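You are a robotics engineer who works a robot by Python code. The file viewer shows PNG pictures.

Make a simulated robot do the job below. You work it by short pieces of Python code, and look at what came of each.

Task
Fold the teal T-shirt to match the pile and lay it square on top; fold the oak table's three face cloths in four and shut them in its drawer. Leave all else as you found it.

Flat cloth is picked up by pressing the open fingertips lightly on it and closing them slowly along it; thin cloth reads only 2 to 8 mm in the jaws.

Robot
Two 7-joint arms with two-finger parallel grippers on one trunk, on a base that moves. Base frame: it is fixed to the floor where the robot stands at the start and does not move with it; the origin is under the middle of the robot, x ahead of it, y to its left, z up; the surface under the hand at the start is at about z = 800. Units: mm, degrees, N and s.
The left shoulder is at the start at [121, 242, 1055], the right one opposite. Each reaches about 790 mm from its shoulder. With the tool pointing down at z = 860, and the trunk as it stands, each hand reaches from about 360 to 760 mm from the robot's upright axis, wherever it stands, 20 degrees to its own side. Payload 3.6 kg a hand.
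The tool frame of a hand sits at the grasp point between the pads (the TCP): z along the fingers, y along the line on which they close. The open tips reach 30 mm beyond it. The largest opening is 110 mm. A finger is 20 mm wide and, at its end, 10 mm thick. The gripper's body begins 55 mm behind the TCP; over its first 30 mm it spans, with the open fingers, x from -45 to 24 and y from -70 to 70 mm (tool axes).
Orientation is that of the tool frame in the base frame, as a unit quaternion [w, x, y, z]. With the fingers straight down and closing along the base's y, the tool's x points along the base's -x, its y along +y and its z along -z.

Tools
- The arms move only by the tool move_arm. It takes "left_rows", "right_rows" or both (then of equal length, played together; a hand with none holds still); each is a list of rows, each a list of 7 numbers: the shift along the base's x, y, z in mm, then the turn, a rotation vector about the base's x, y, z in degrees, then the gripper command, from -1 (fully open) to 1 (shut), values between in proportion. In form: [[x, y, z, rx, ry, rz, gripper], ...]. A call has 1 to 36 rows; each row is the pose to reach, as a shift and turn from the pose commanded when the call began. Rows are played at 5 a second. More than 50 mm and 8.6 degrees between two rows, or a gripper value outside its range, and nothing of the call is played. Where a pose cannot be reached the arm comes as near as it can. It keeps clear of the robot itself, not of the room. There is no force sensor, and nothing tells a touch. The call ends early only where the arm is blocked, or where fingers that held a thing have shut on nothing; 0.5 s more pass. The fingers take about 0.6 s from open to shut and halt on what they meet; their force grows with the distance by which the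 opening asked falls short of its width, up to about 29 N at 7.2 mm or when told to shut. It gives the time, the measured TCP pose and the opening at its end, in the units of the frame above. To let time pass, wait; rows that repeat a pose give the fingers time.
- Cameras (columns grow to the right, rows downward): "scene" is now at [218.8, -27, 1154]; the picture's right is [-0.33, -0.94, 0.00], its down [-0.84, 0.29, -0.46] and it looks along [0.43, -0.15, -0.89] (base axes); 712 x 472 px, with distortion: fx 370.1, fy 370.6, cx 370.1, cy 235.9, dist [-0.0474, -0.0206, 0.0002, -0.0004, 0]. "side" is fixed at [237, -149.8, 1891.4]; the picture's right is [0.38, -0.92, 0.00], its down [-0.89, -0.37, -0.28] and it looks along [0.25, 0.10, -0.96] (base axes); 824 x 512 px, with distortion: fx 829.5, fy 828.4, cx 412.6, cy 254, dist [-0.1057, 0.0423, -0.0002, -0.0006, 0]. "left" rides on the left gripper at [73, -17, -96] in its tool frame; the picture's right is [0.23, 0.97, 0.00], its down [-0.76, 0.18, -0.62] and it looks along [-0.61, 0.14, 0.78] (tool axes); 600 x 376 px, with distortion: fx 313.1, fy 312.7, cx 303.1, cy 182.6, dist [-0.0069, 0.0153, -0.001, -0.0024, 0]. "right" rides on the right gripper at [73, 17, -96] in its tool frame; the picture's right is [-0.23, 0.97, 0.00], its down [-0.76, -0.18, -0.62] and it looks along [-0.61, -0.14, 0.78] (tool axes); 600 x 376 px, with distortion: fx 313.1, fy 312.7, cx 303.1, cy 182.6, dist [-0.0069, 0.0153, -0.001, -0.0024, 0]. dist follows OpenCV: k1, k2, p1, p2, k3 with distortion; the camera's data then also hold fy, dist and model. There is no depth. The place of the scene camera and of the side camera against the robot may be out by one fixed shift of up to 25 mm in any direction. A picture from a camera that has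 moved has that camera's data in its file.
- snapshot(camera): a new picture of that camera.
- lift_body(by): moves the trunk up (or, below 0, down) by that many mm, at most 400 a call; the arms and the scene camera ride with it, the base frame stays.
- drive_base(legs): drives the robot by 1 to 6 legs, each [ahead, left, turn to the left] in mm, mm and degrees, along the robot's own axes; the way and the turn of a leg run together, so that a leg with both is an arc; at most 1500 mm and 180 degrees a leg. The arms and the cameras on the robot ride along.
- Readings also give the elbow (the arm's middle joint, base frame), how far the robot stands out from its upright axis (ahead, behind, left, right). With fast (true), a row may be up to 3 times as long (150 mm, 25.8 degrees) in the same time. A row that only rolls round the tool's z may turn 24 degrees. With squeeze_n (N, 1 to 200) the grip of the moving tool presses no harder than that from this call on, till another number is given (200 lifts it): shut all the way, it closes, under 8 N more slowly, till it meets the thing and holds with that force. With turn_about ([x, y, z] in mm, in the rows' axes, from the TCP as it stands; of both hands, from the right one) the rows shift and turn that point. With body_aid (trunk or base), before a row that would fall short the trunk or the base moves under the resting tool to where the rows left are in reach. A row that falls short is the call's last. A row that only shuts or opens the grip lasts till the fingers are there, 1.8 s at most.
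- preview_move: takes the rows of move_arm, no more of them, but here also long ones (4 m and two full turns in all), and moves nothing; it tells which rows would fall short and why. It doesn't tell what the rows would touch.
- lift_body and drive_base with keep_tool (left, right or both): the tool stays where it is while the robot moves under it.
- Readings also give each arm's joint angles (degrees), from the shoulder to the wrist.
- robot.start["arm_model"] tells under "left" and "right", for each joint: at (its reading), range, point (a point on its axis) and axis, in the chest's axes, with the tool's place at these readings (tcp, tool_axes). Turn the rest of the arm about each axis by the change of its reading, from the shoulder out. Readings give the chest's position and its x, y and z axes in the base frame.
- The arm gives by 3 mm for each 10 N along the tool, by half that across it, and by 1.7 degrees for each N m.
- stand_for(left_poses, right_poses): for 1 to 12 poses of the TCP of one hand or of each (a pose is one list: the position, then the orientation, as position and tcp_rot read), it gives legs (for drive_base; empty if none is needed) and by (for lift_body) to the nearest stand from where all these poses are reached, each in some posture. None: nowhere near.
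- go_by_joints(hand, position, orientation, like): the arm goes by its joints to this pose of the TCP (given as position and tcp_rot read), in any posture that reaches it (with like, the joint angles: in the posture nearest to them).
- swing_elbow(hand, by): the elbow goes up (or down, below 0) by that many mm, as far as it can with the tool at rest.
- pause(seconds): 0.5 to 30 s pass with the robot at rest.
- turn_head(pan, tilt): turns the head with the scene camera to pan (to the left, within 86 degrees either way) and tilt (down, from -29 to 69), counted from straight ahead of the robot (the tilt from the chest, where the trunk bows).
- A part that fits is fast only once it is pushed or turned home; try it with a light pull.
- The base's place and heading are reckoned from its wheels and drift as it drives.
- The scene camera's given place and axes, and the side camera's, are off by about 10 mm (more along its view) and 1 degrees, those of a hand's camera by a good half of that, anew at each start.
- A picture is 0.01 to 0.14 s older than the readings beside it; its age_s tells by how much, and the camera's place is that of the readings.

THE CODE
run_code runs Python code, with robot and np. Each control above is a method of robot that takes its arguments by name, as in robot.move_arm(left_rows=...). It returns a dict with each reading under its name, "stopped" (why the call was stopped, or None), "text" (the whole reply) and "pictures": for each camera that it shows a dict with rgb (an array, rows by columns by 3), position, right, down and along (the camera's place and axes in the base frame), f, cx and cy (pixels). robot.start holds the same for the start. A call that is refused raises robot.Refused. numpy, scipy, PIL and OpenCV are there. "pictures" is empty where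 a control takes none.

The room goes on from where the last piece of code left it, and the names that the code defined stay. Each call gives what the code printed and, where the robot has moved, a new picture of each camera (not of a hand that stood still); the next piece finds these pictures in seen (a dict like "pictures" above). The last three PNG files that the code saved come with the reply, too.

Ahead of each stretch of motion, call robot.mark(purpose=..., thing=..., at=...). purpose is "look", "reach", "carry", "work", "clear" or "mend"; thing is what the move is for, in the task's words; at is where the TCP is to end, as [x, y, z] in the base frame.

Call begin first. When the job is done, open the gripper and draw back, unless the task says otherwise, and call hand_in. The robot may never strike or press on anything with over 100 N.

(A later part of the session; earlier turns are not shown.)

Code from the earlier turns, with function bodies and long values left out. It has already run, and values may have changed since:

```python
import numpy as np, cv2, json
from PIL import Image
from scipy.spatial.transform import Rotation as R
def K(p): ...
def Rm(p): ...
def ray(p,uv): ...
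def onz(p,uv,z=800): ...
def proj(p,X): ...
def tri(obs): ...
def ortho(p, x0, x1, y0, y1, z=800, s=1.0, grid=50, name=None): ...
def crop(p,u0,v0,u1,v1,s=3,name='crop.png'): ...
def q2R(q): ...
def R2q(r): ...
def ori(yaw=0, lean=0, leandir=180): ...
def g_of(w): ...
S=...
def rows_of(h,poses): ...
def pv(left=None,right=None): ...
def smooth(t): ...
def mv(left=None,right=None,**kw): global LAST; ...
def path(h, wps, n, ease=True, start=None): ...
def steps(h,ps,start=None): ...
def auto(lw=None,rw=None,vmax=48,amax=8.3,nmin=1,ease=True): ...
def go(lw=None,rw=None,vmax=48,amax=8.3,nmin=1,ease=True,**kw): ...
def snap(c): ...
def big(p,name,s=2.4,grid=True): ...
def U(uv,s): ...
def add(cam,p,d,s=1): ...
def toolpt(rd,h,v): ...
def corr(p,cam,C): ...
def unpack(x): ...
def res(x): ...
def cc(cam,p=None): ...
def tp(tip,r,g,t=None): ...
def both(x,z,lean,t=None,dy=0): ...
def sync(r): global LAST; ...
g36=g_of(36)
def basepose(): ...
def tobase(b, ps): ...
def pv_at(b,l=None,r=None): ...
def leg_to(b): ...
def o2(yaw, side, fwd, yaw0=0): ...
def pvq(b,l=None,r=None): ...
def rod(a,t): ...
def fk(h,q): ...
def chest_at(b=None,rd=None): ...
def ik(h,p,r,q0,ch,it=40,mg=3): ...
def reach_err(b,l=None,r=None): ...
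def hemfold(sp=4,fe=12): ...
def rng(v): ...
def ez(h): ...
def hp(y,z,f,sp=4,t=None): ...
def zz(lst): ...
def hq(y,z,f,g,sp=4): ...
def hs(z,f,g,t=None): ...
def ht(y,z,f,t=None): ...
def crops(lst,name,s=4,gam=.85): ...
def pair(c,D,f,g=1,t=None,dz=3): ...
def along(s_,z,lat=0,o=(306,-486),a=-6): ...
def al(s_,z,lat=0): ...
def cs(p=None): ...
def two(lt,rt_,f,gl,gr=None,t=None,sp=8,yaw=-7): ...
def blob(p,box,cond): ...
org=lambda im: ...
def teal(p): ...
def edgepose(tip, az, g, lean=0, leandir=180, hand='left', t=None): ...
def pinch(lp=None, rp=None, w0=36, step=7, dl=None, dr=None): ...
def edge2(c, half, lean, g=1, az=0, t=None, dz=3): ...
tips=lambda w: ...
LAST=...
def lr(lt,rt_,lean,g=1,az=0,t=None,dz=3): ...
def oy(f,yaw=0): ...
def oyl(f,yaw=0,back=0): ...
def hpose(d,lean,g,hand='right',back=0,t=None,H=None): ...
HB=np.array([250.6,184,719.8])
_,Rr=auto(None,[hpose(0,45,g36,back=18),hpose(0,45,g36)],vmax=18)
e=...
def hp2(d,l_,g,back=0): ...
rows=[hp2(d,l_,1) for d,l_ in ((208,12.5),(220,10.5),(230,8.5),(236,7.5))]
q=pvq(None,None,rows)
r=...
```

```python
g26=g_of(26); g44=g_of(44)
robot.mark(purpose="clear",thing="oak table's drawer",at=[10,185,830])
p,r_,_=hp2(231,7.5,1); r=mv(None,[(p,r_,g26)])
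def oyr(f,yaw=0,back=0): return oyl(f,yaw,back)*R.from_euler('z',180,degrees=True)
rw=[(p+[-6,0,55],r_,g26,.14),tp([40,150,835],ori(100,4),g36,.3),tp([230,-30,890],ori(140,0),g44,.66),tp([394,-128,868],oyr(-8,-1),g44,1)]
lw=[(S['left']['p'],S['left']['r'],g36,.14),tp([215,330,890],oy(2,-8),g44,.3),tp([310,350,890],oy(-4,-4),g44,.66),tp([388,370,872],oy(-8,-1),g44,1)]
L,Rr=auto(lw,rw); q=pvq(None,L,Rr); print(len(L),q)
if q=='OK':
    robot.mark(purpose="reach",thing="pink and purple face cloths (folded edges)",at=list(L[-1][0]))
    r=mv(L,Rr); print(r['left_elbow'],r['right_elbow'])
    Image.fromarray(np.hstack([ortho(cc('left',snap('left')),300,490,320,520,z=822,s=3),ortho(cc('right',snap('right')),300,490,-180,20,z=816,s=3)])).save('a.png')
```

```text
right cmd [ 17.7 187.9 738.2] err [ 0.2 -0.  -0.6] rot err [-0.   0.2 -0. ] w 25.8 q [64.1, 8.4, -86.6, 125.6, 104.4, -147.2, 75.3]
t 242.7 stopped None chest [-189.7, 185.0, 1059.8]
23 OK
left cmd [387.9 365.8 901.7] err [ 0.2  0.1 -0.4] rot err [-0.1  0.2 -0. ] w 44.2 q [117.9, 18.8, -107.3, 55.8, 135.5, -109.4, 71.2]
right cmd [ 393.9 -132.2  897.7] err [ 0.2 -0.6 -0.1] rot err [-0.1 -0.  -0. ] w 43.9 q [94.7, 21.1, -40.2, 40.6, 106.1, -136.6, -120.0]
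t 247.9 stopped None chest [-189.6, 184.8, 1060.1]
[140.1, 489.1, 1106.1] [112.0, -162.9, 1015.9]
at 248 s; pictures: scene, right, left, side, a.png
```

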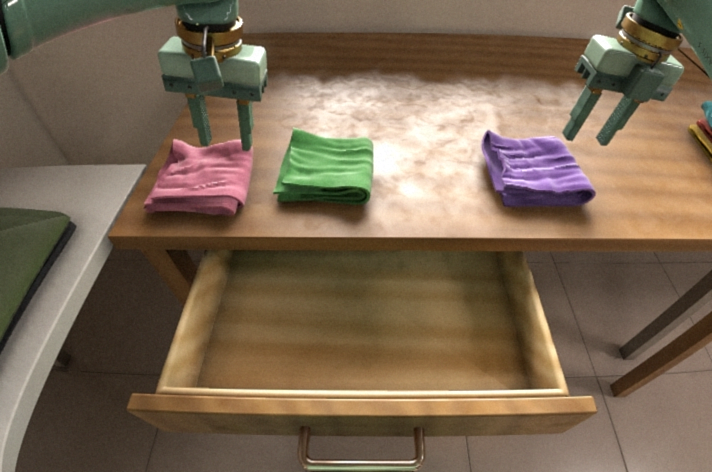

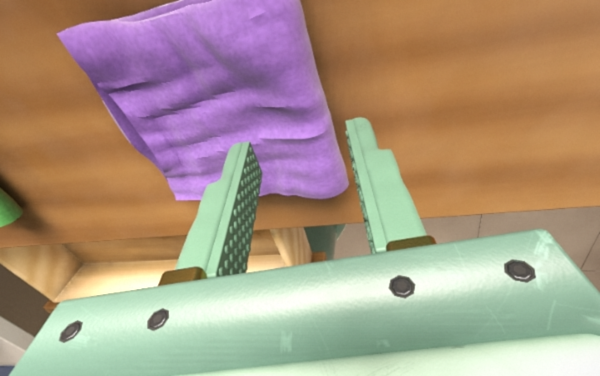

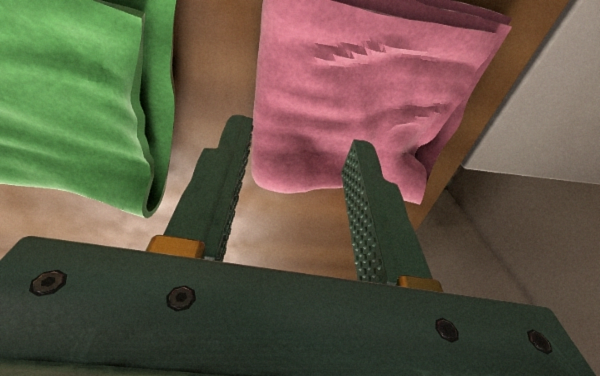

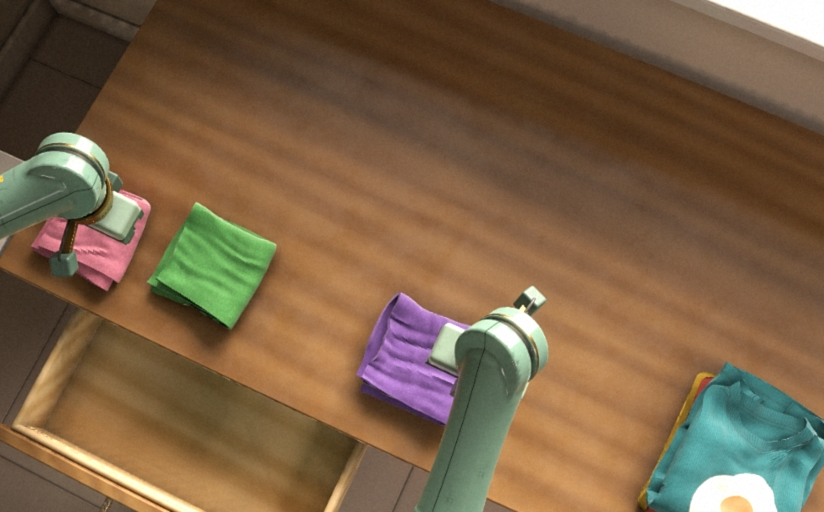

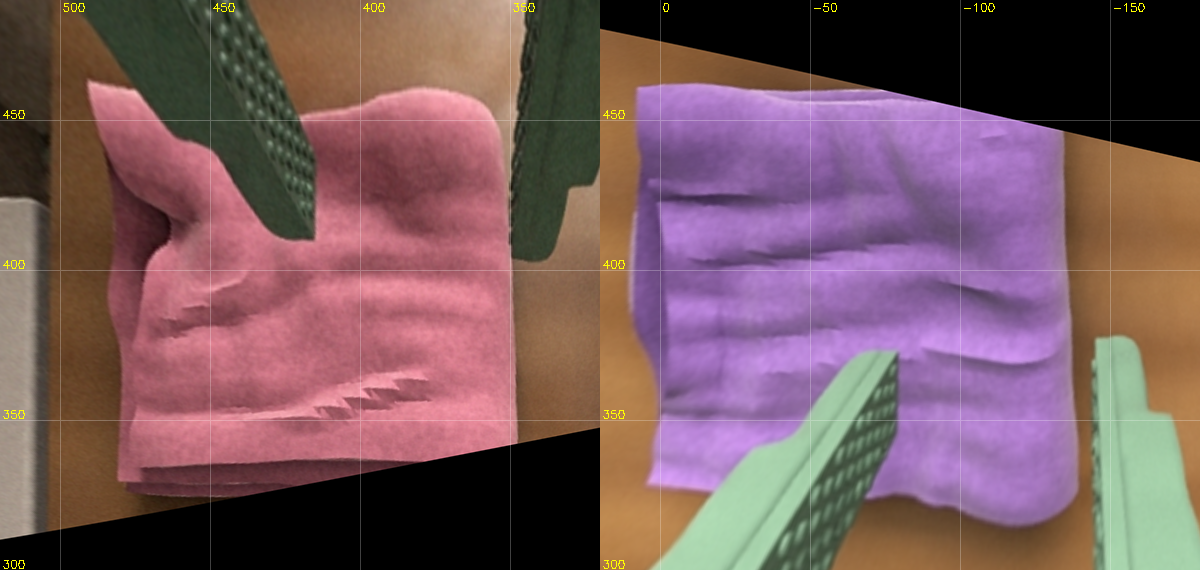

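```python
oLk=oy(-10,2); oRk=oyr(-10,2)
r=go([tp([387,368.5,835],oLk,g44,.55),tp([387,368.5,809.3],oLk,g44,1)],[tp([390,-118,830],oRk,g44,.55),tp([390,-118,803.8],oRk,g44,1)],nmin=5); print(ez('left'),ez('right'))
if 1.2<ez('left')<6.5 and 1.2<ez('right')<6.5:
    r=pinch(1,1,44,dl=[0,11,0.5],dr=[0,11,0.5])
    crops([(snap('left'),(170,0,430,250)),(snap('right'),(170,0,430,250))],'a.png',3,.7)
```

```text
left cmd [387.2 363.3 838.8] err [ 0.  -0.1  1.9] rot err [ 0.1 -0.2  0.2] w 44.5 q [111.9, 17.2, -108.7, 54.9, 128.7, -103.3, 73.1]
right cmd [ 390.2 -123.2  833.3] err [ 0.3 -0.5  2.9] rot err [ 0.3 -0.2  0.1] w 43.9 q [87.6, 21.0, -38.8, 41.9, 100.2, -127.2, -129.5]
t 249.4 stopped None chest [-190.8, 184.9, 1060.2]
1.8557674096338133 2.8557674096338133
left cmd [387.2 374.3 839.3] err [-1.2 -1.6  5.2] rot err [-0.1 -0.3 -0.1] w 8.8 q [112.2, 19.0, -108.4, 56.2, 128.5, -103.4, 72.4]
right cmd [ 390.2 -112.2  833.8] err [-0.8 -1.4  5.8] rot err [ 0.1 -0.4 -0.3] w 10.5 q [87.2, 20.7, -38.9, 43.9, 100.8, -128.0, -126.8]
t 251.2 stopped None chest [-192.2, 184.7, 1060.3]
at 251 s; pictures: scene, right, left, side, a.png
```

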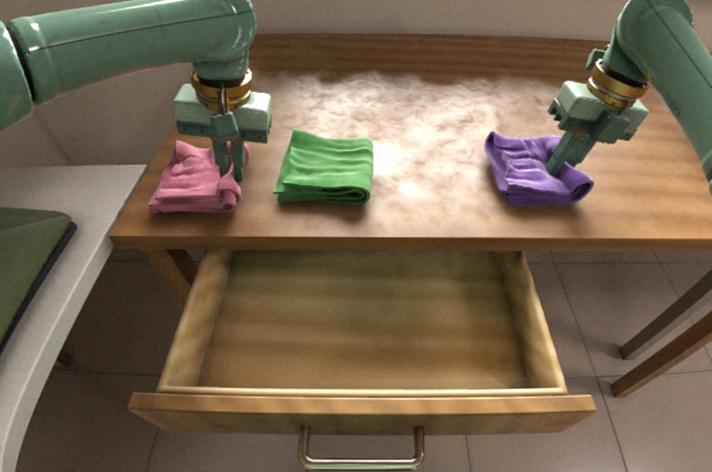

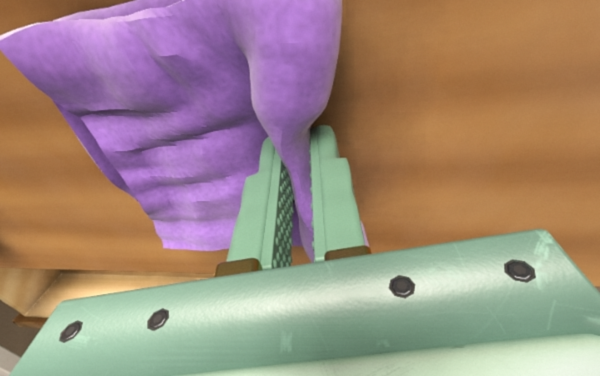

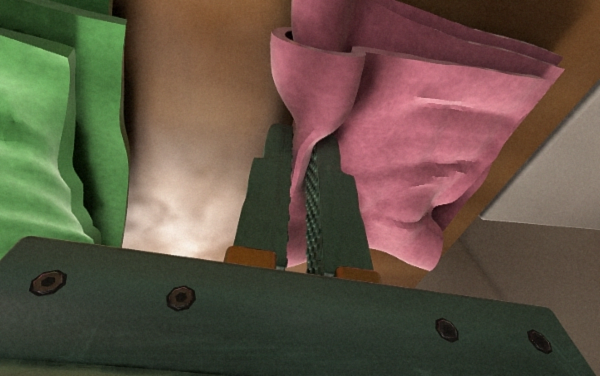

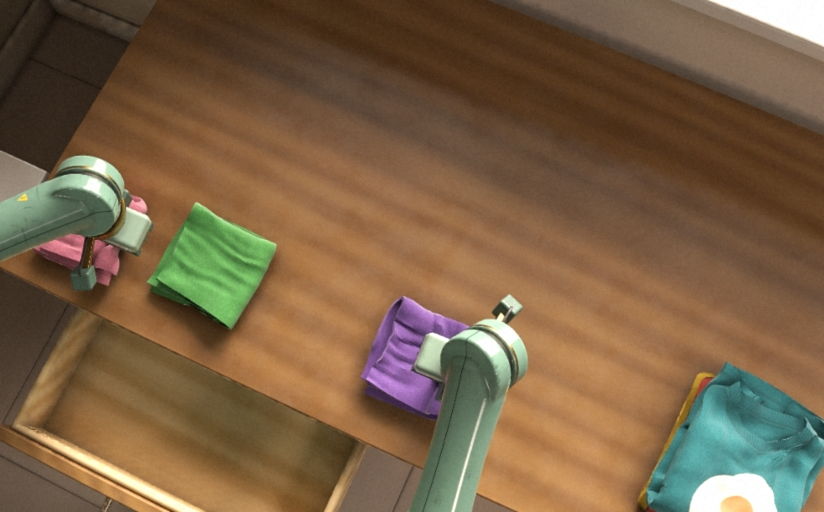

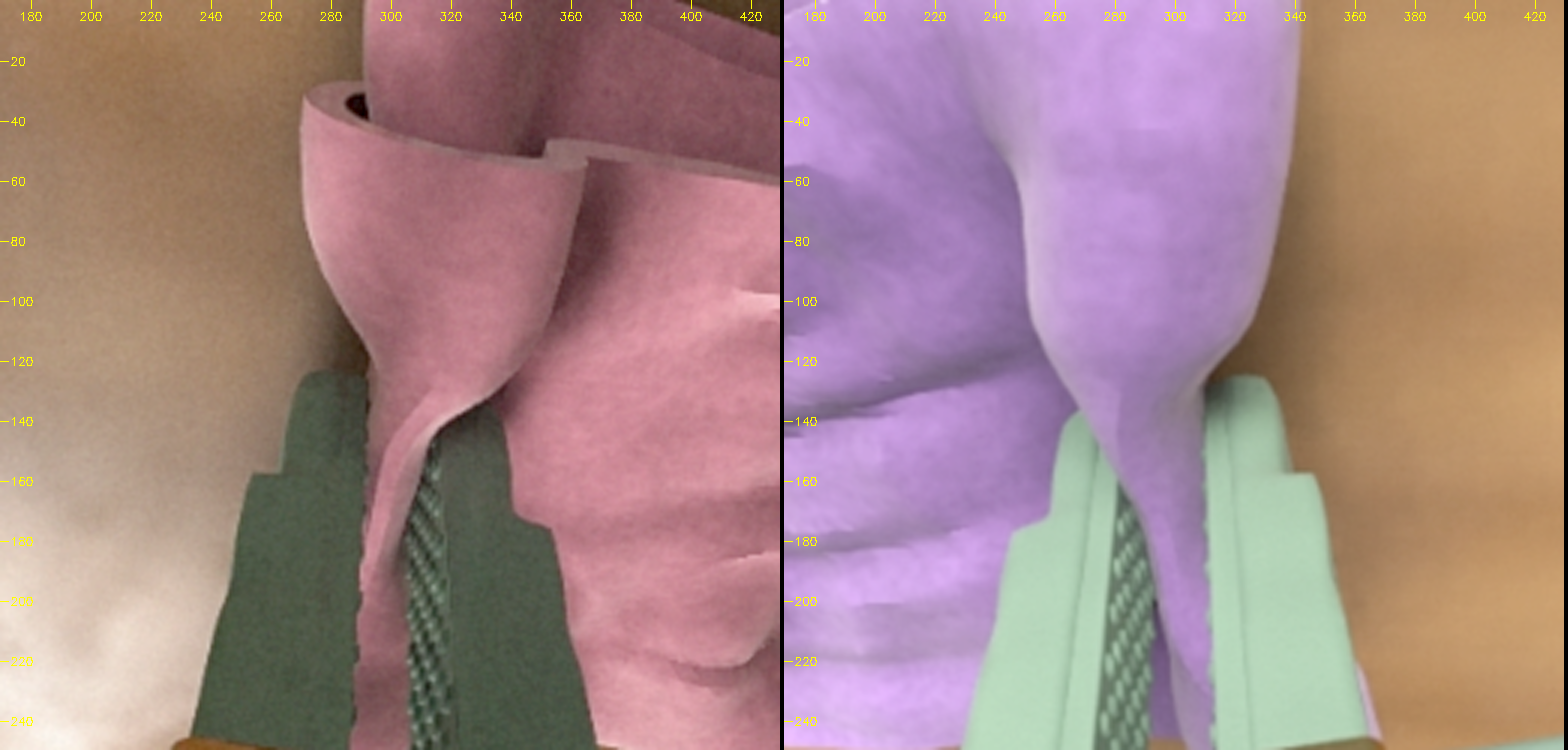

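```python
sc=snap('scene'); sd=snap('side'); lf=snap('left'); rg=snap('right')
Image.fromarray(cv2.resize(sd['rgb'],None,fx=1.5,fy=1.5,interpolation=cv2.INTER_CUBIC)).save('a.png')
Image.fromarray(cv2.resize(sc['rgb'],None,fx=1.7,fy=1.7,interpolation=cv2.INTER_CUBIC)).save('b.png')
Image.fromarray(np.hstack([lf['rgb'],rg['rgb']])).save('c.png')
print(LAST['text'])
```

```text
t: 251.2
left_position: [386.0, 372.7, 844.5]
left_tcp_rot: [0.001, -0.017, 0.996, 0.086]
left_width: 8.8
left_joint angles: [112.2, 19.0, -108.4, 56.2, 128.5, -103.4, 72.4]
left_elbow: [143.9, 490.1, 1076.1]
right_position: [389.4, -113.6, 839.6]
right_tcp_rot: [-0.088, 0.996, 0.015, 0.002]
right_width: 10.5
right_joint angles: [87.2, 20.7, -38.9, 43.9, 100.8, -128.0, -126.8]
right_elbow: [105.0, -160.9, 978.0]
left joints allow a turn about the tool's z of: [260.0, -110.0]
right joints allow a turn about the tool's z of: [300.0, -40.0]
trunk travel left (down, up): [-173.0, 590.0]
robot x, y, heading: [-290.8, 187.1, -2.2]
stands out: [800.0, 290.0, 390.0, 410.0]
chest position: [-192.2, 184.7, 1060.3]
chest axes: [[0.9588, -0.0353, -0.2818], [0.0369, 0.9993, 0.0004], [0.2816, -0.0108, 0.9595]]
head pan, tilt: [0.0, 50.0]
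at 251 s; pictures: a.png, b.png, c.png
```

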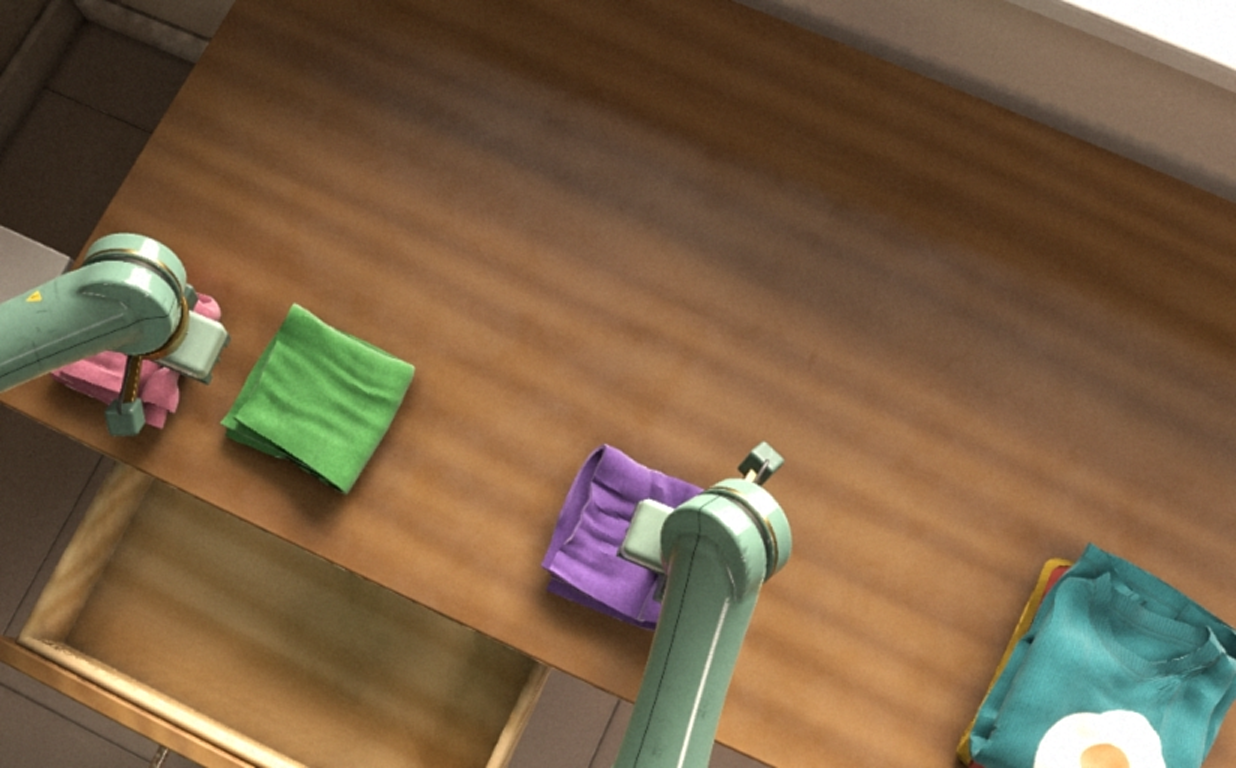

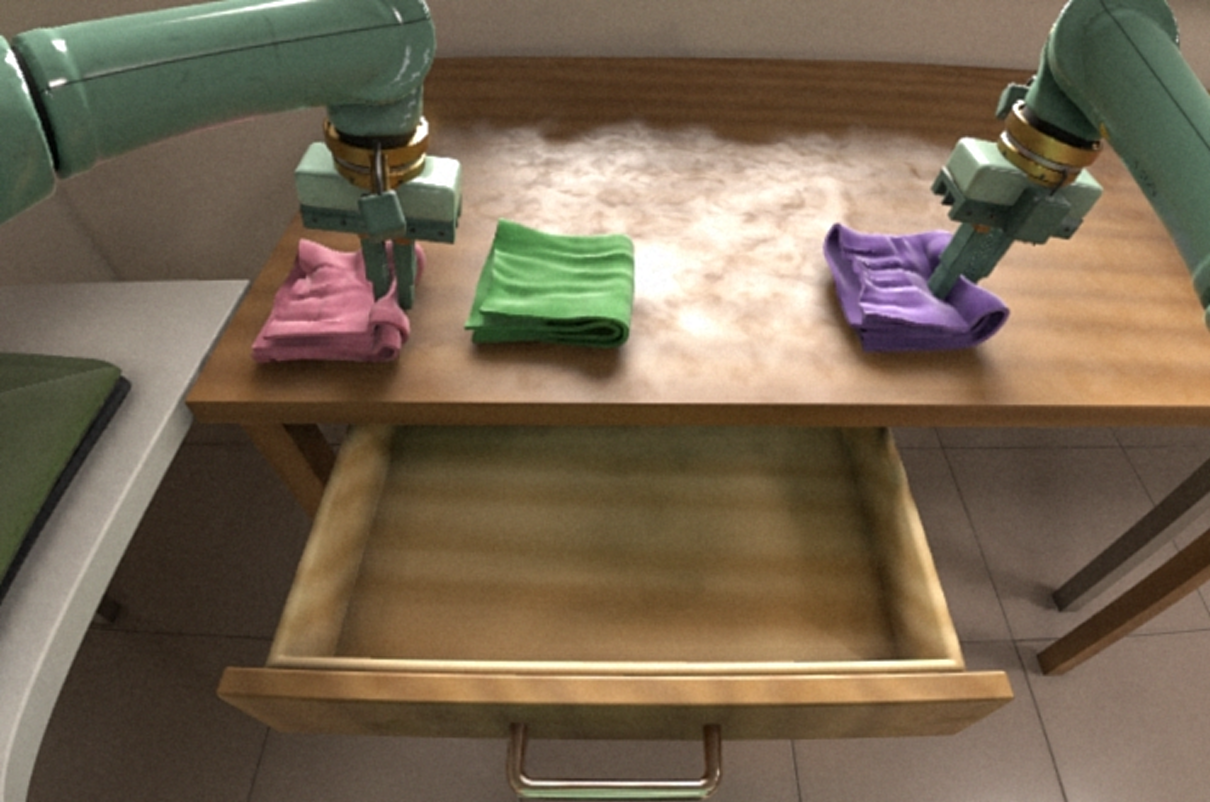

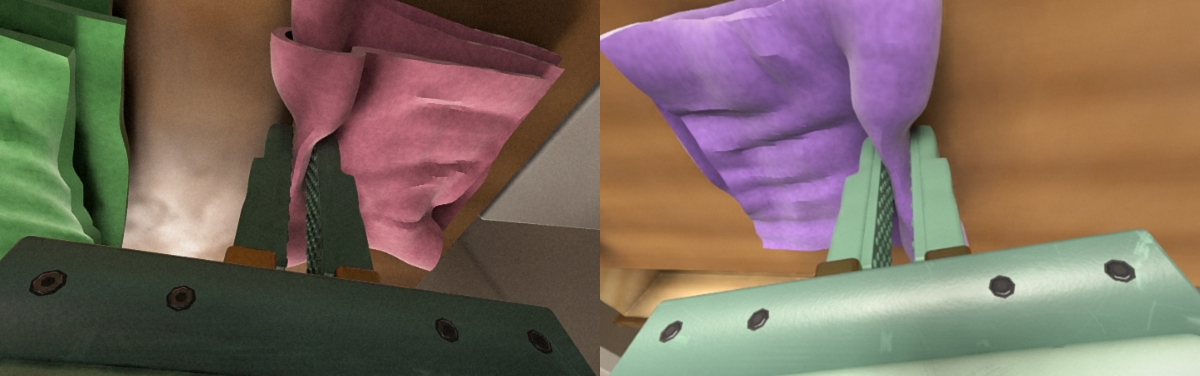

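```python
def tipof(h): return S[h]['p']+S[h]['r'].apply([0,0,30])
tl,tr=tipof('left'),tipof('right'); print(tl,tr)
lw=[tp(tl+[0,12,45],oy(-7,2),1),tp(tl+[-6,28,105],oy(-2,-6),1),tp([368,400,955],oy(0,-22),1)]
rw=[tp(tr+[0,12,45],oyr(-7,2),1),tp(tr+[-6,34,105],oyr(-2,-6),1),tp([368,-58,950],oyr(0,-22),1)]
L,Rr=auto(lw,rw,vmax=32)
print(len(L),pvq(None,L,Rr))
# whole way check
lw2=lw+[edgepose([225,327,935],-1.5,1,0,180,'left'),edgepose([240,327,810],-1.5,1,5,180,'left'),edgepose([150,327,718],-1.5,1,20,180,'left')]
rw2=rw+[edgepose([225,48,930],-1.5,1,0,180,'right'),edgepose([240,48,805],-1.5,1,5,180,'right'),edgepose([150,48,712],-1.5,1,20,180,'right')]
L2,R2=auto(lw2,rw2); print(len(L2),pvq(None,L2,R2))
```

```text
[387.  379.5 809.8] [ 390.  -107.   804.3]
9 OK
26 OK
at 251 s; pictures: scene, side
```

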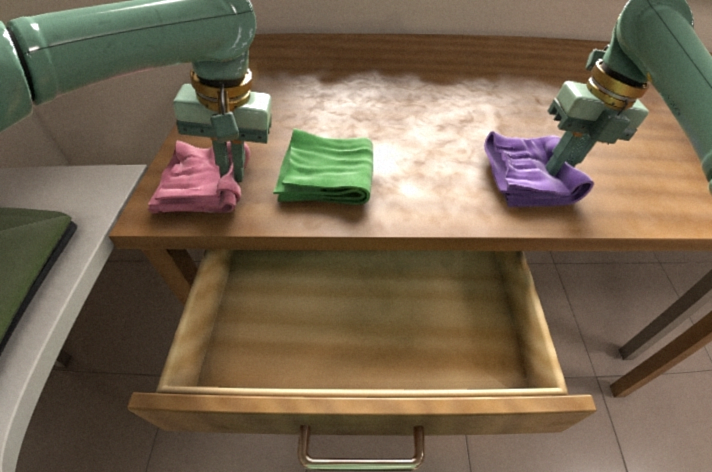

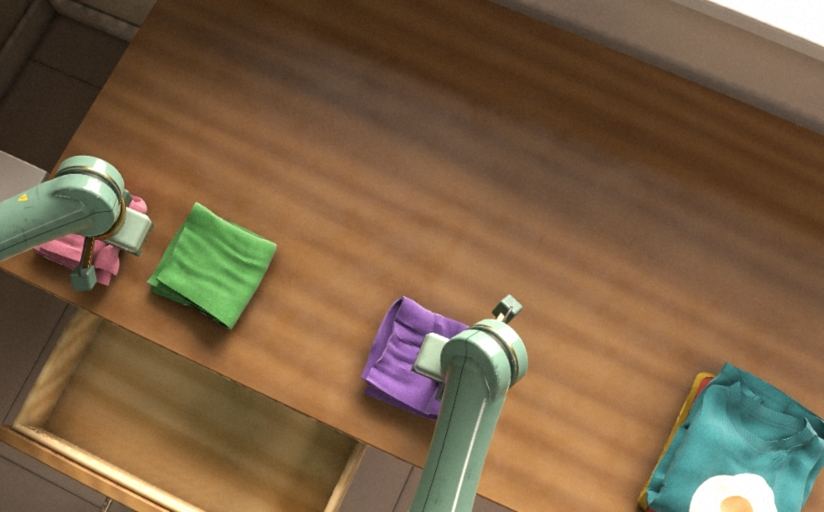

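```python
robot.mark(purpose='carry',thing='pink and purple face cloths',at=[150,327,745])
r=mv(L,Rr)
```

```text
left cmd [368. 400. 985.] err [ 0.7  0.4 -0.3] rot err [-0.1  0.   0.1] w 8.5 q [124.1, 28.8, -99.5, 62.1, 144.3, -118.8, 53.2]
right cmd [368. -58. 980.] err [ 0.6  0.1 -0.4] rot err [0.2 0.3 0.3] w 9.5 q [107.7, 21.8, -64.9, 54.3, 133.3, -145.0, -72.6]
t 254.0 stopped None chest [-189.4, 185.1, 1059.7]
at 254 s; pictures: scene, right, left, side
```

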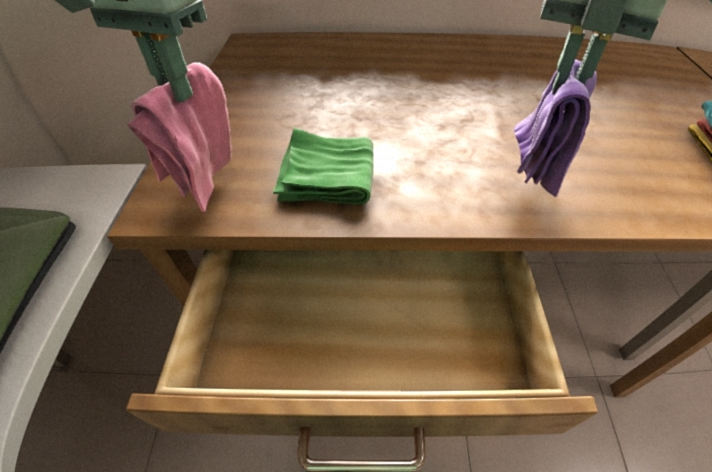

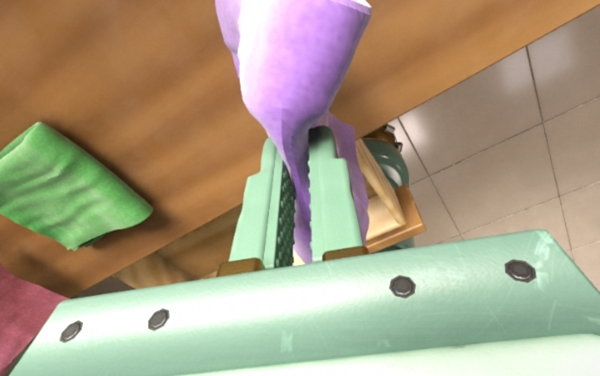

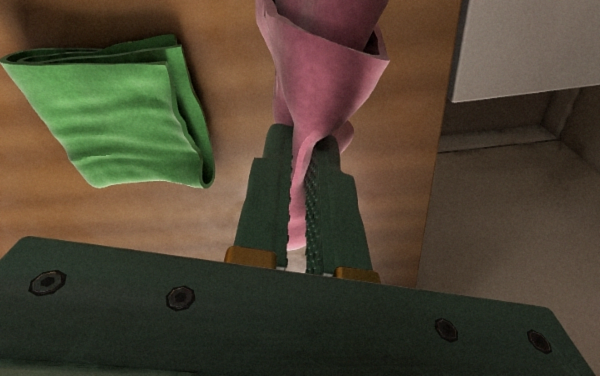

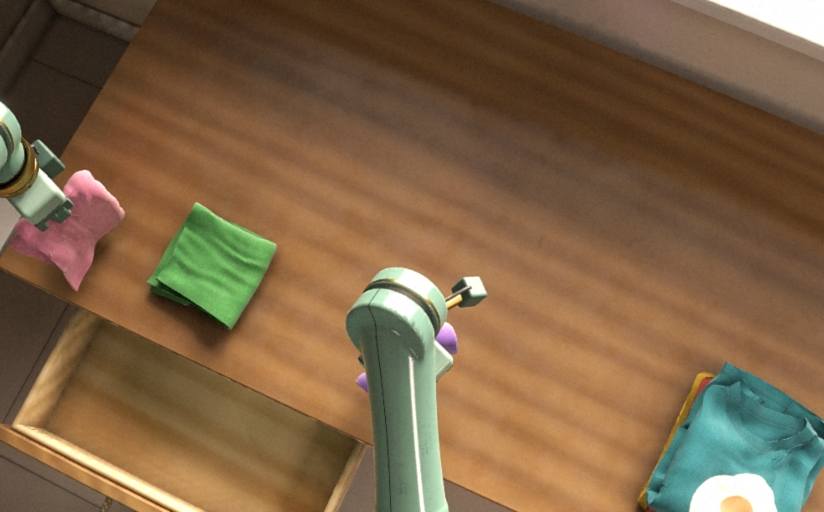

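```python
sc=seen['scene']
crops([(sc,(110,20,260,230)),(sc,(490,20,630,230))],'a.png',s=4)
print(LAST['text'])
```

```text
t: 254.0
left_position: [368.7, 400.4, 984.7]
left_tcp_rot: [0.0, 0.19, 0.982, -0.001]
left_width: 8.5
left_joint angles: [124.1, 28.8, -99.5, 62.1, 144.3, -118.8, 53.2]
left_elbow: [116.9, 541.0, 1136.0]
right_position: [368.6, -57.9, 979.6]
right_tcp_rot: [-0.001, 0.982, -0.188, -0.003]
right_width: 9.5
right_joint angles: [107.7, 21.8, -64.9, 54.3, 133.3, -145.0, -72.6]
right_elbow: [115.0, -160.1, 1073.0]
left joints allow a turn about the tool's z of: [250.0, -140.0]
right joints allow a turn about the tool's z of: [280.0, -110.0]
trunk travel left (down, up): [-173.0, 590.0]
robot x, y, heading: [-290.7, 187.2, -2.2]
stands out: [760.0, 290.0, 430.0, 410.0]
chest position: [-189.4, 185.1, 1059.7]
chest axes: [[0.9579, -0.0354, -0.2848], [0.0369, 0.9993, 0.0], [0.2846, -0.0105, 0.9586]]
head pan, tilt: [0.0, 50.0]
at 254 s; pictures: a.png
```

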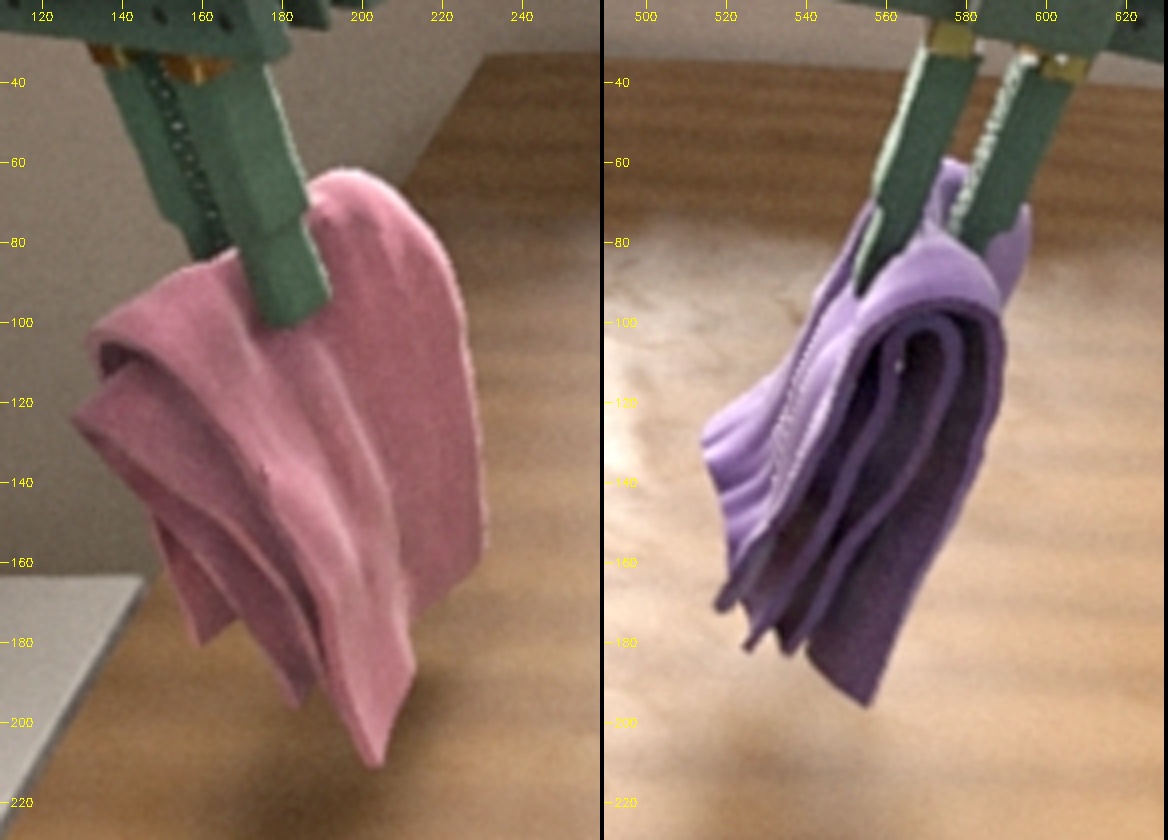

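```python
lw=[tp([305,388,968],oy(0,-55),1),edgepose([240,340,935],5,1,0,180,'left'),edgepose([236,327,848],-1.5,1,2,180,'left')]
rw=[tp([305,-15,960],oyr(0,-55),1),edgepose([240,42,928],5,1,0,180,'right'),edgepose([236,48,842],-1.5,1,2,180,'right')]
L,Rr=auto(lw,rw,vmax=32,amax=8)
print(len(L),pvq(None,L,Rr))
if pvq(None,L,Rr)=='OK':
    r=mv(L,Rr)
```

```text
14 OK
left cmd [235. 327. 878.] err [-0.1  0.6 -0.8] rot err [ 0.1  0.1 -0.1] w 8.5 q [105.1, 38.7, -85.8, 107.3, 125.7, -113.8, 16.4]
right cmd [235.  48. 872.] err [-0.7  0.6 -0.2] rot err [0.1 0.1 0.2] w 9.2 q [108.6, 32.1, -91.2, 102.6, 124.3, -107.7, 14.1]
t 259.8 stopped None chest [-189.7, 185.2, 1059.8]
at 260 s; pictures: scene, right, left, side
```

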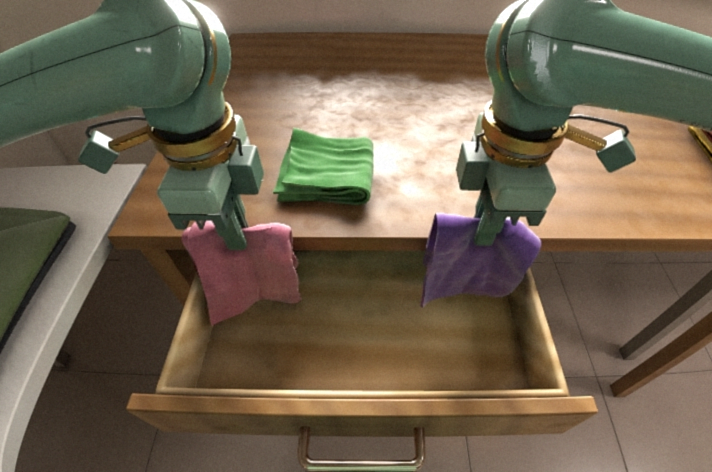

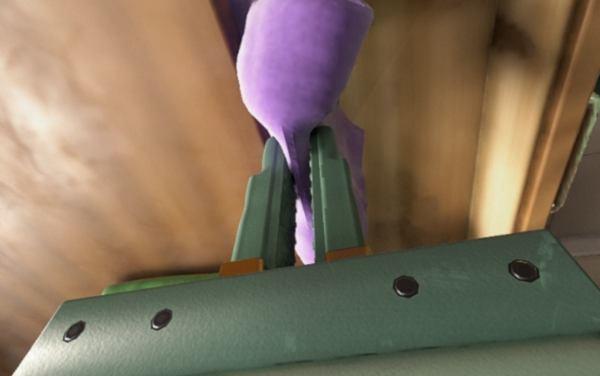

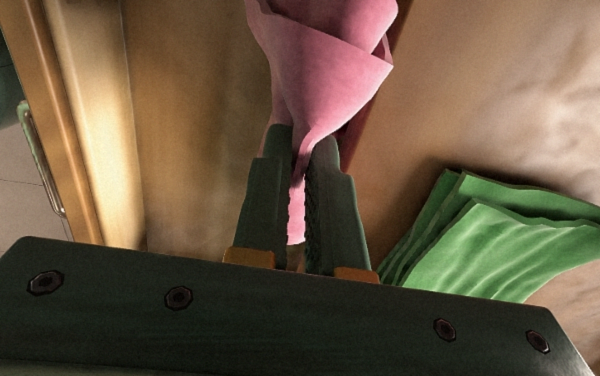

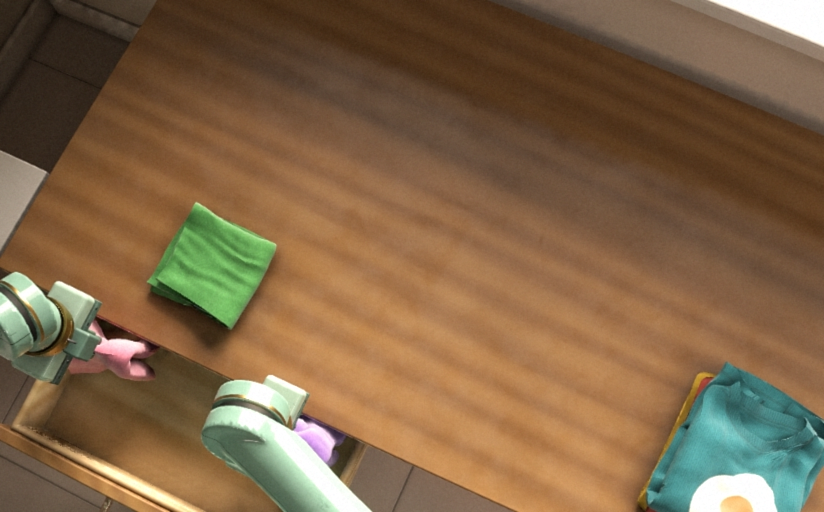

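```python
sc=cc('scene'); sd=cc('side'); lf=cc('left'); rg=cc('right')
def onx(p,uv,x):
    a=onz(p,uv,700.); b=onz(p,uv,900.); a=np.array(a).ravel(); b=np.array(b).ravel(); t=(x-a[0])/(b[0]-a[0]); return a+(b-a)*t
im=sc['rgb'].copy()
for h in('left','right'):
    Rr_=q2R(LAST[h+'_tcp_rot']); p=np.array(LAST[h+'_position'])
    pts=[p+Rr_.apply([0,0,30])]+[p+Rr_.apply([a,b,-55]) for a in(-20,20) for b in(-70,70)]
    print(h,np.round(proj(sc,np.array(pts))))
crops([(sc,(140,140,320,400)),(sc,(400,140,590,400))],'a.png',s=3)
crops([(sd,(0,260,180,440)),(sd,(230,360,400,500))],'b.png',s=4)
for nm,uv in dict(pl=(211,325),pm=(258,301),pr=(300,303),ptl=(183,232),ptr=(292,228),ul=(422,306),um=(465,294),ur=(505,297),utr=(542,240),utl=(436,215)).items():
    print(nm,[np.round(onx(sc,uv,x)) for x in(205,220,235)])
```

```text
left [[239. 240.]
 [216. 245.]
 [250. 142.]
 [171. 245.]
 [214. 142.]]
right [[480. 240.]
 [468. 143.]
 [495. 244.]
 [504. 144.]
 [539. 245.]]
pl [array([205., 401., 699.]), array([220., 415., 669.]), array([235., 428., 639.])]
pm [array([205., 319., 764.]), array([220., 328., 738.]), array([235., 336., 712.])]
pr [array([205., 267., 757.]), array([220., 272., 731.]), array([235., 277., 705.])]
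ptl [array([205., 363., 899.]), array([220., 374., 882.]), array([235., 386., 864.])]
ptr [array([205., 254., 902.]), array([220., 258., 885.]), array([235., 263., 868.])]
ul [array([205., 109., 744.]), array([220., 104., 717.]), array([235.,  99., 690.])]
um [array([205.,  57., 772.]), array([220.,  49., 747.]), array([235.,  42., 721.])]
ur [array([205.,   3., 762.]), array([220.,  -8., 736.]), array([235., -20., 710.])]
utr [array([205.,  -3., 878.]), array([220., -15., 859.]), array([235., -27., 840.])]
utl [array([205., 115., 918.]), array([220., 111., 902.]), array([235., 106., 886.])]
at 260 s; pictures: a.png, b.png
```

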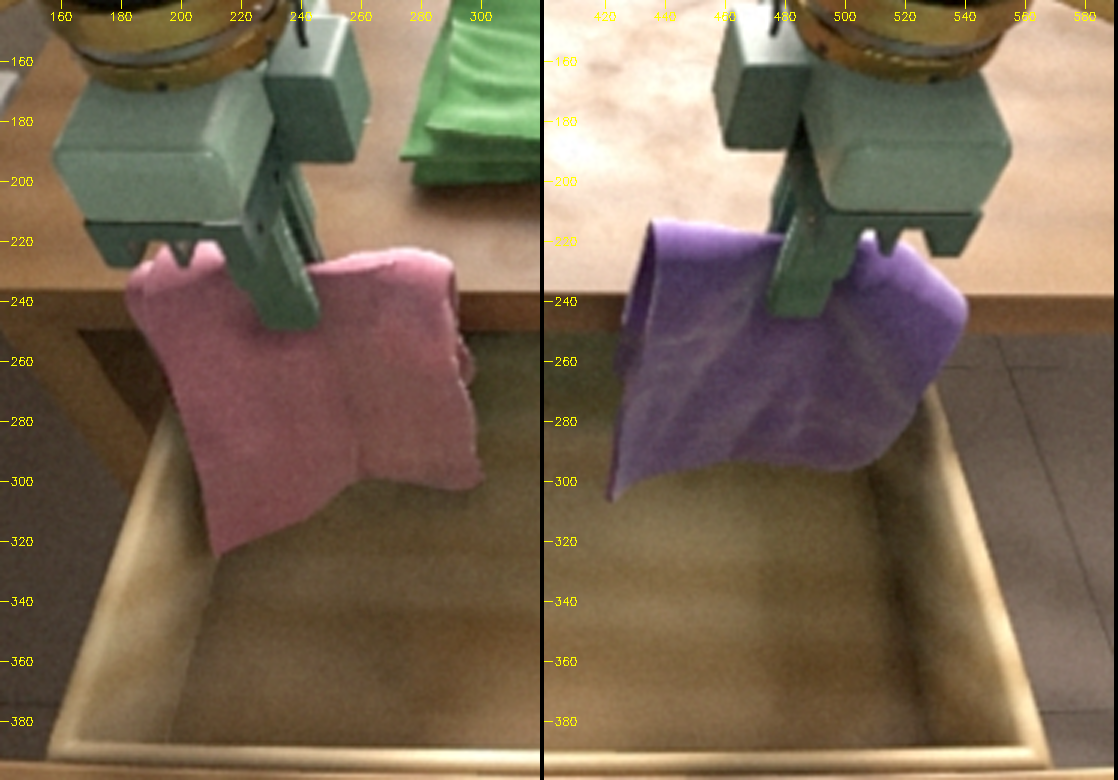

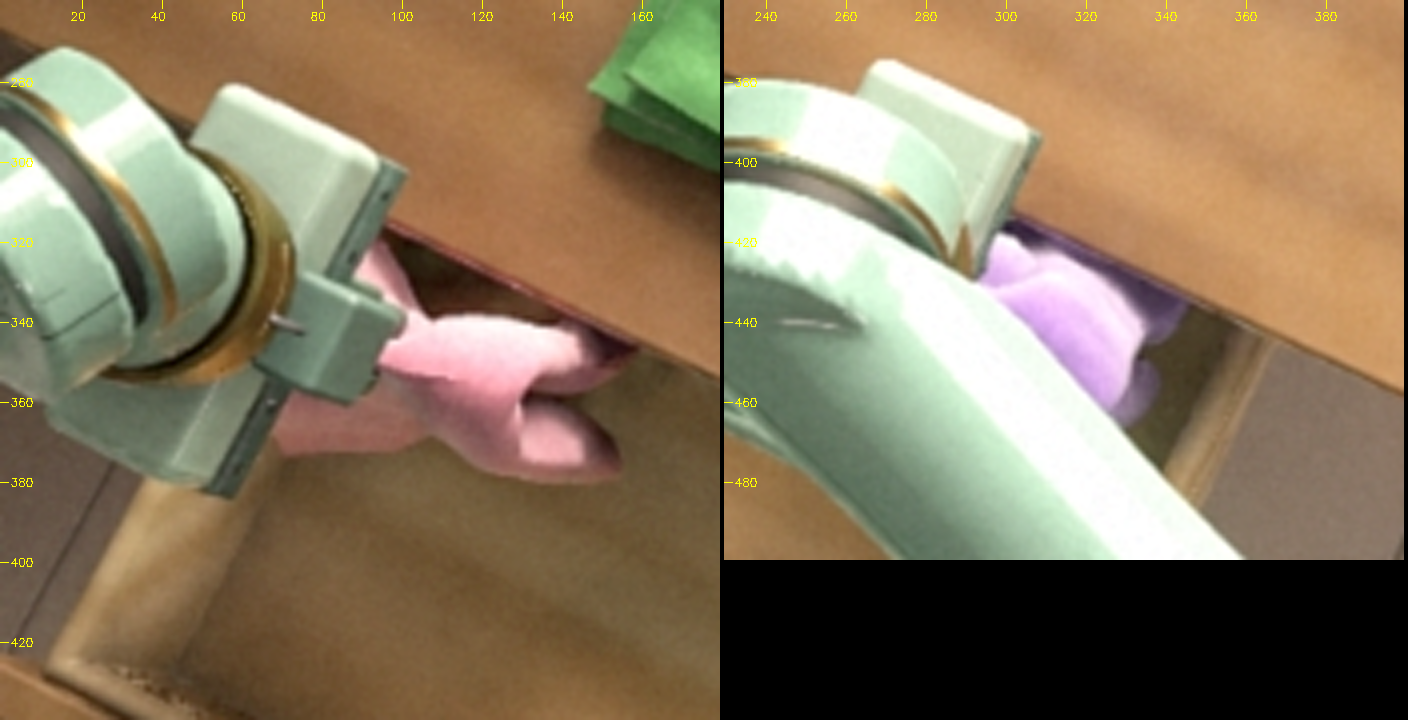

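```python
def T(*a):
    try: return tri(*a)
    except Exception as e: return repr(e)
print(T([(sc,(300,303)),(sd,(154,376))]))
print(T([(sc,(211,325)),(sd,(68,373))]))
print(T([(sc,(422,306)),(rg,(365,128))]))
print(T([(sc,(505,297)),(sd,(335,464))]))
crops([(lf,(200,0,440,270)),(rg,(190,0,430,270))],'a.png',s=3,gam=.7)
for z in (700,720,740,760): print(z,np.round(onz(sd,[(154,376),(68,373),(157,347),(335,464),(345,436)],z)).tolist())
for z in (700,720,740,760): print(z,np.round(onz(sc,[(300,303),(211,325),(422,306),(505,297)],z)).tolist())
```

```text
(array([243.768, 283.372, 692.62 ]), array([3.8, 3.8]))
(array([198.747, 398.116, 712.53 ]), array([3.1, 3.1]))
(array([203.311, 106.446, 741.122]), array([3.4, 3.4]))
(array([231.085, -15.162, 718.65 ]), array([1.2, 1.2]))
700 [[245.0, 285.0, 700.0], [198.0, 407.0, 700.0], [285.0, 300.0, 700.0], [232.0, -12.0, 700.0], [273.0, -10.0, 700.0]]
720 [[245.0, 278.0, 720.0], [199.0, 398.0, 720.0], [284.0, 293.0, 720.0], [232.0, -14.0, 720.0], [273.0, -12.0, 720.0]]
740 [[245.0, 270.0, 740.0], [200.0, 389.0, 740.0], [284.0, 285.0, 740.0], [232.0, -17.0, 740.0], [272.0, -14.0, 740.0]]
760 [[245.0, 263.0, 760.0], [200.0, 380.0, 760.0], [283.0, 278.0, 760.0], [232.0, -19.0, 760.0], [272.0, -16.0, 760.0]]
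700 [[238.0, 278.0, 700.0], [204.0, 400.0, 700.0], [229.0, 101.0, 700.0], [241.0, -24.0, 700.0]]
720 [[226.0, 274.0, 720.0], [194.0, 391.0, 720.0], [218.0, 105.0, 720.0], [229.0, -15.0, 720.0]]
740 [[215.0, 270.0, 740.0], [184.0, 382.0, 740.0], [207.0, 108.0, 740.0], [218.0, -7.0, 740.0]]
760 [[203.0, 266.0, 760.0], [174.0, 373.0, 760.0], [196.0, 112.0, 760.0], [206.0, 2.0, 760.0]]
at 260 s; pictures: a.png
```

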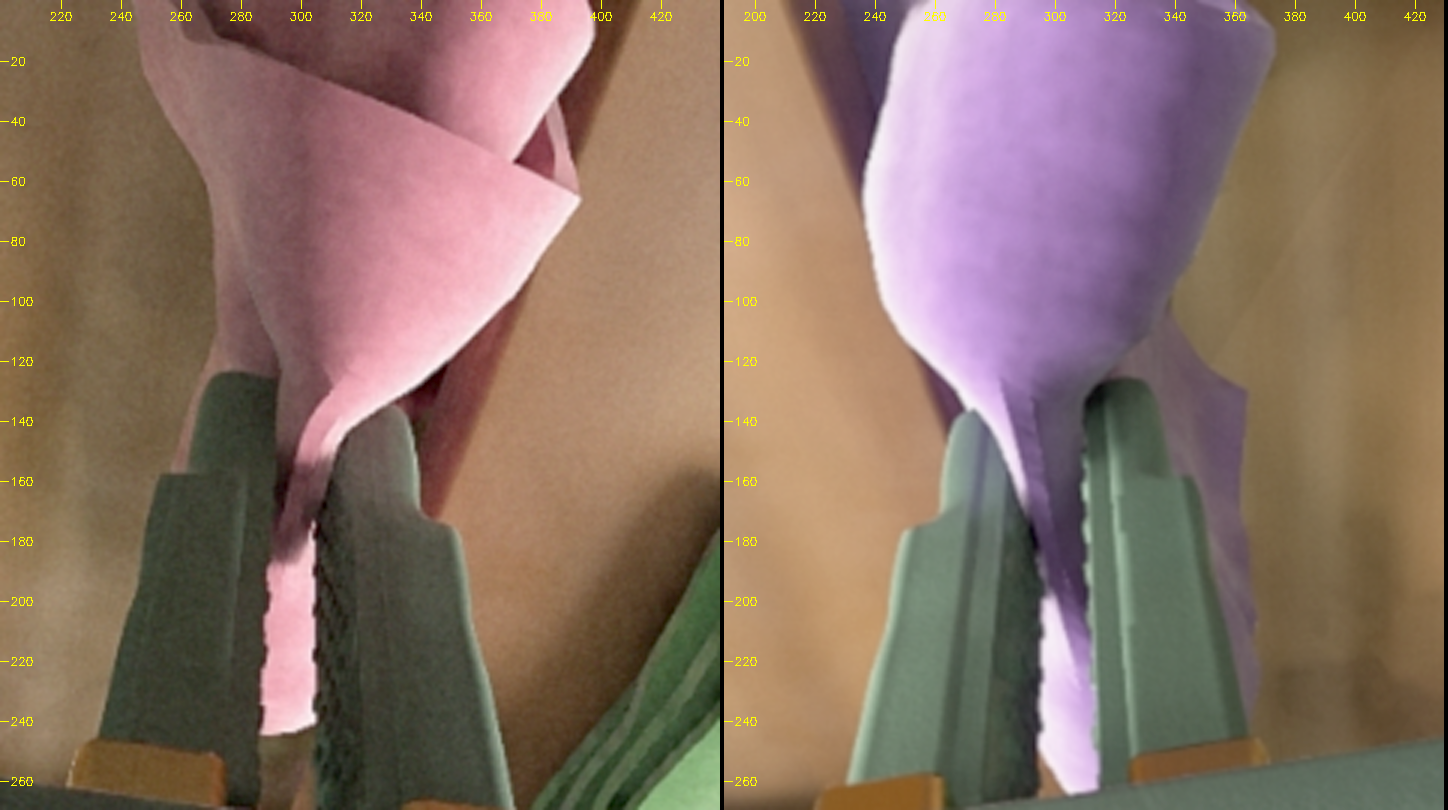

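```python
def two(x,z,lean,g=1,yl=326,yr=51): return lr([x,yl,z],[x,yr,z],lean,g,az=-1.5)
lw,rw=zz([two(240,832,17),two(242,811,32)])
L,Rr=auto(lw,rw,vmax=25,amax=6)
lw2,rw2=zz([two(240,832,17),two(242,811,32),two(215,795,32),two(180,768,26),two(155,740,17),two(143,716,10)])
print(len(L),pvq(None,L,Rr),pvq(None,*auto(lw2,rw2)))
if pvq(None,L,Rr)=='OK':
    r=mv(L,Rr)
```

```text
7 OK OK
left cmd [226.1 326.4 839.4] err [ 0.4 -0.1 -0.4] rot err [ 0.   0.1 -0. ] w 8.2 q [94.2, 44.6, -87.7, 129.9, 81.4, -107.1, 30.0]
right cmd [226.1  51.4 833.4] err [ 0.1  0.5 -0.3] rot err [ 0.1  0.2 -0.2] w 9.5 q [99.8, 36.7, -94.5, 124.8, 81.1, -103.5, 32.9]
t 263.3 stopped None chest [-189.2, 184.8, 1058.6]
at 263 s; pictures: scene, right, left, side
```

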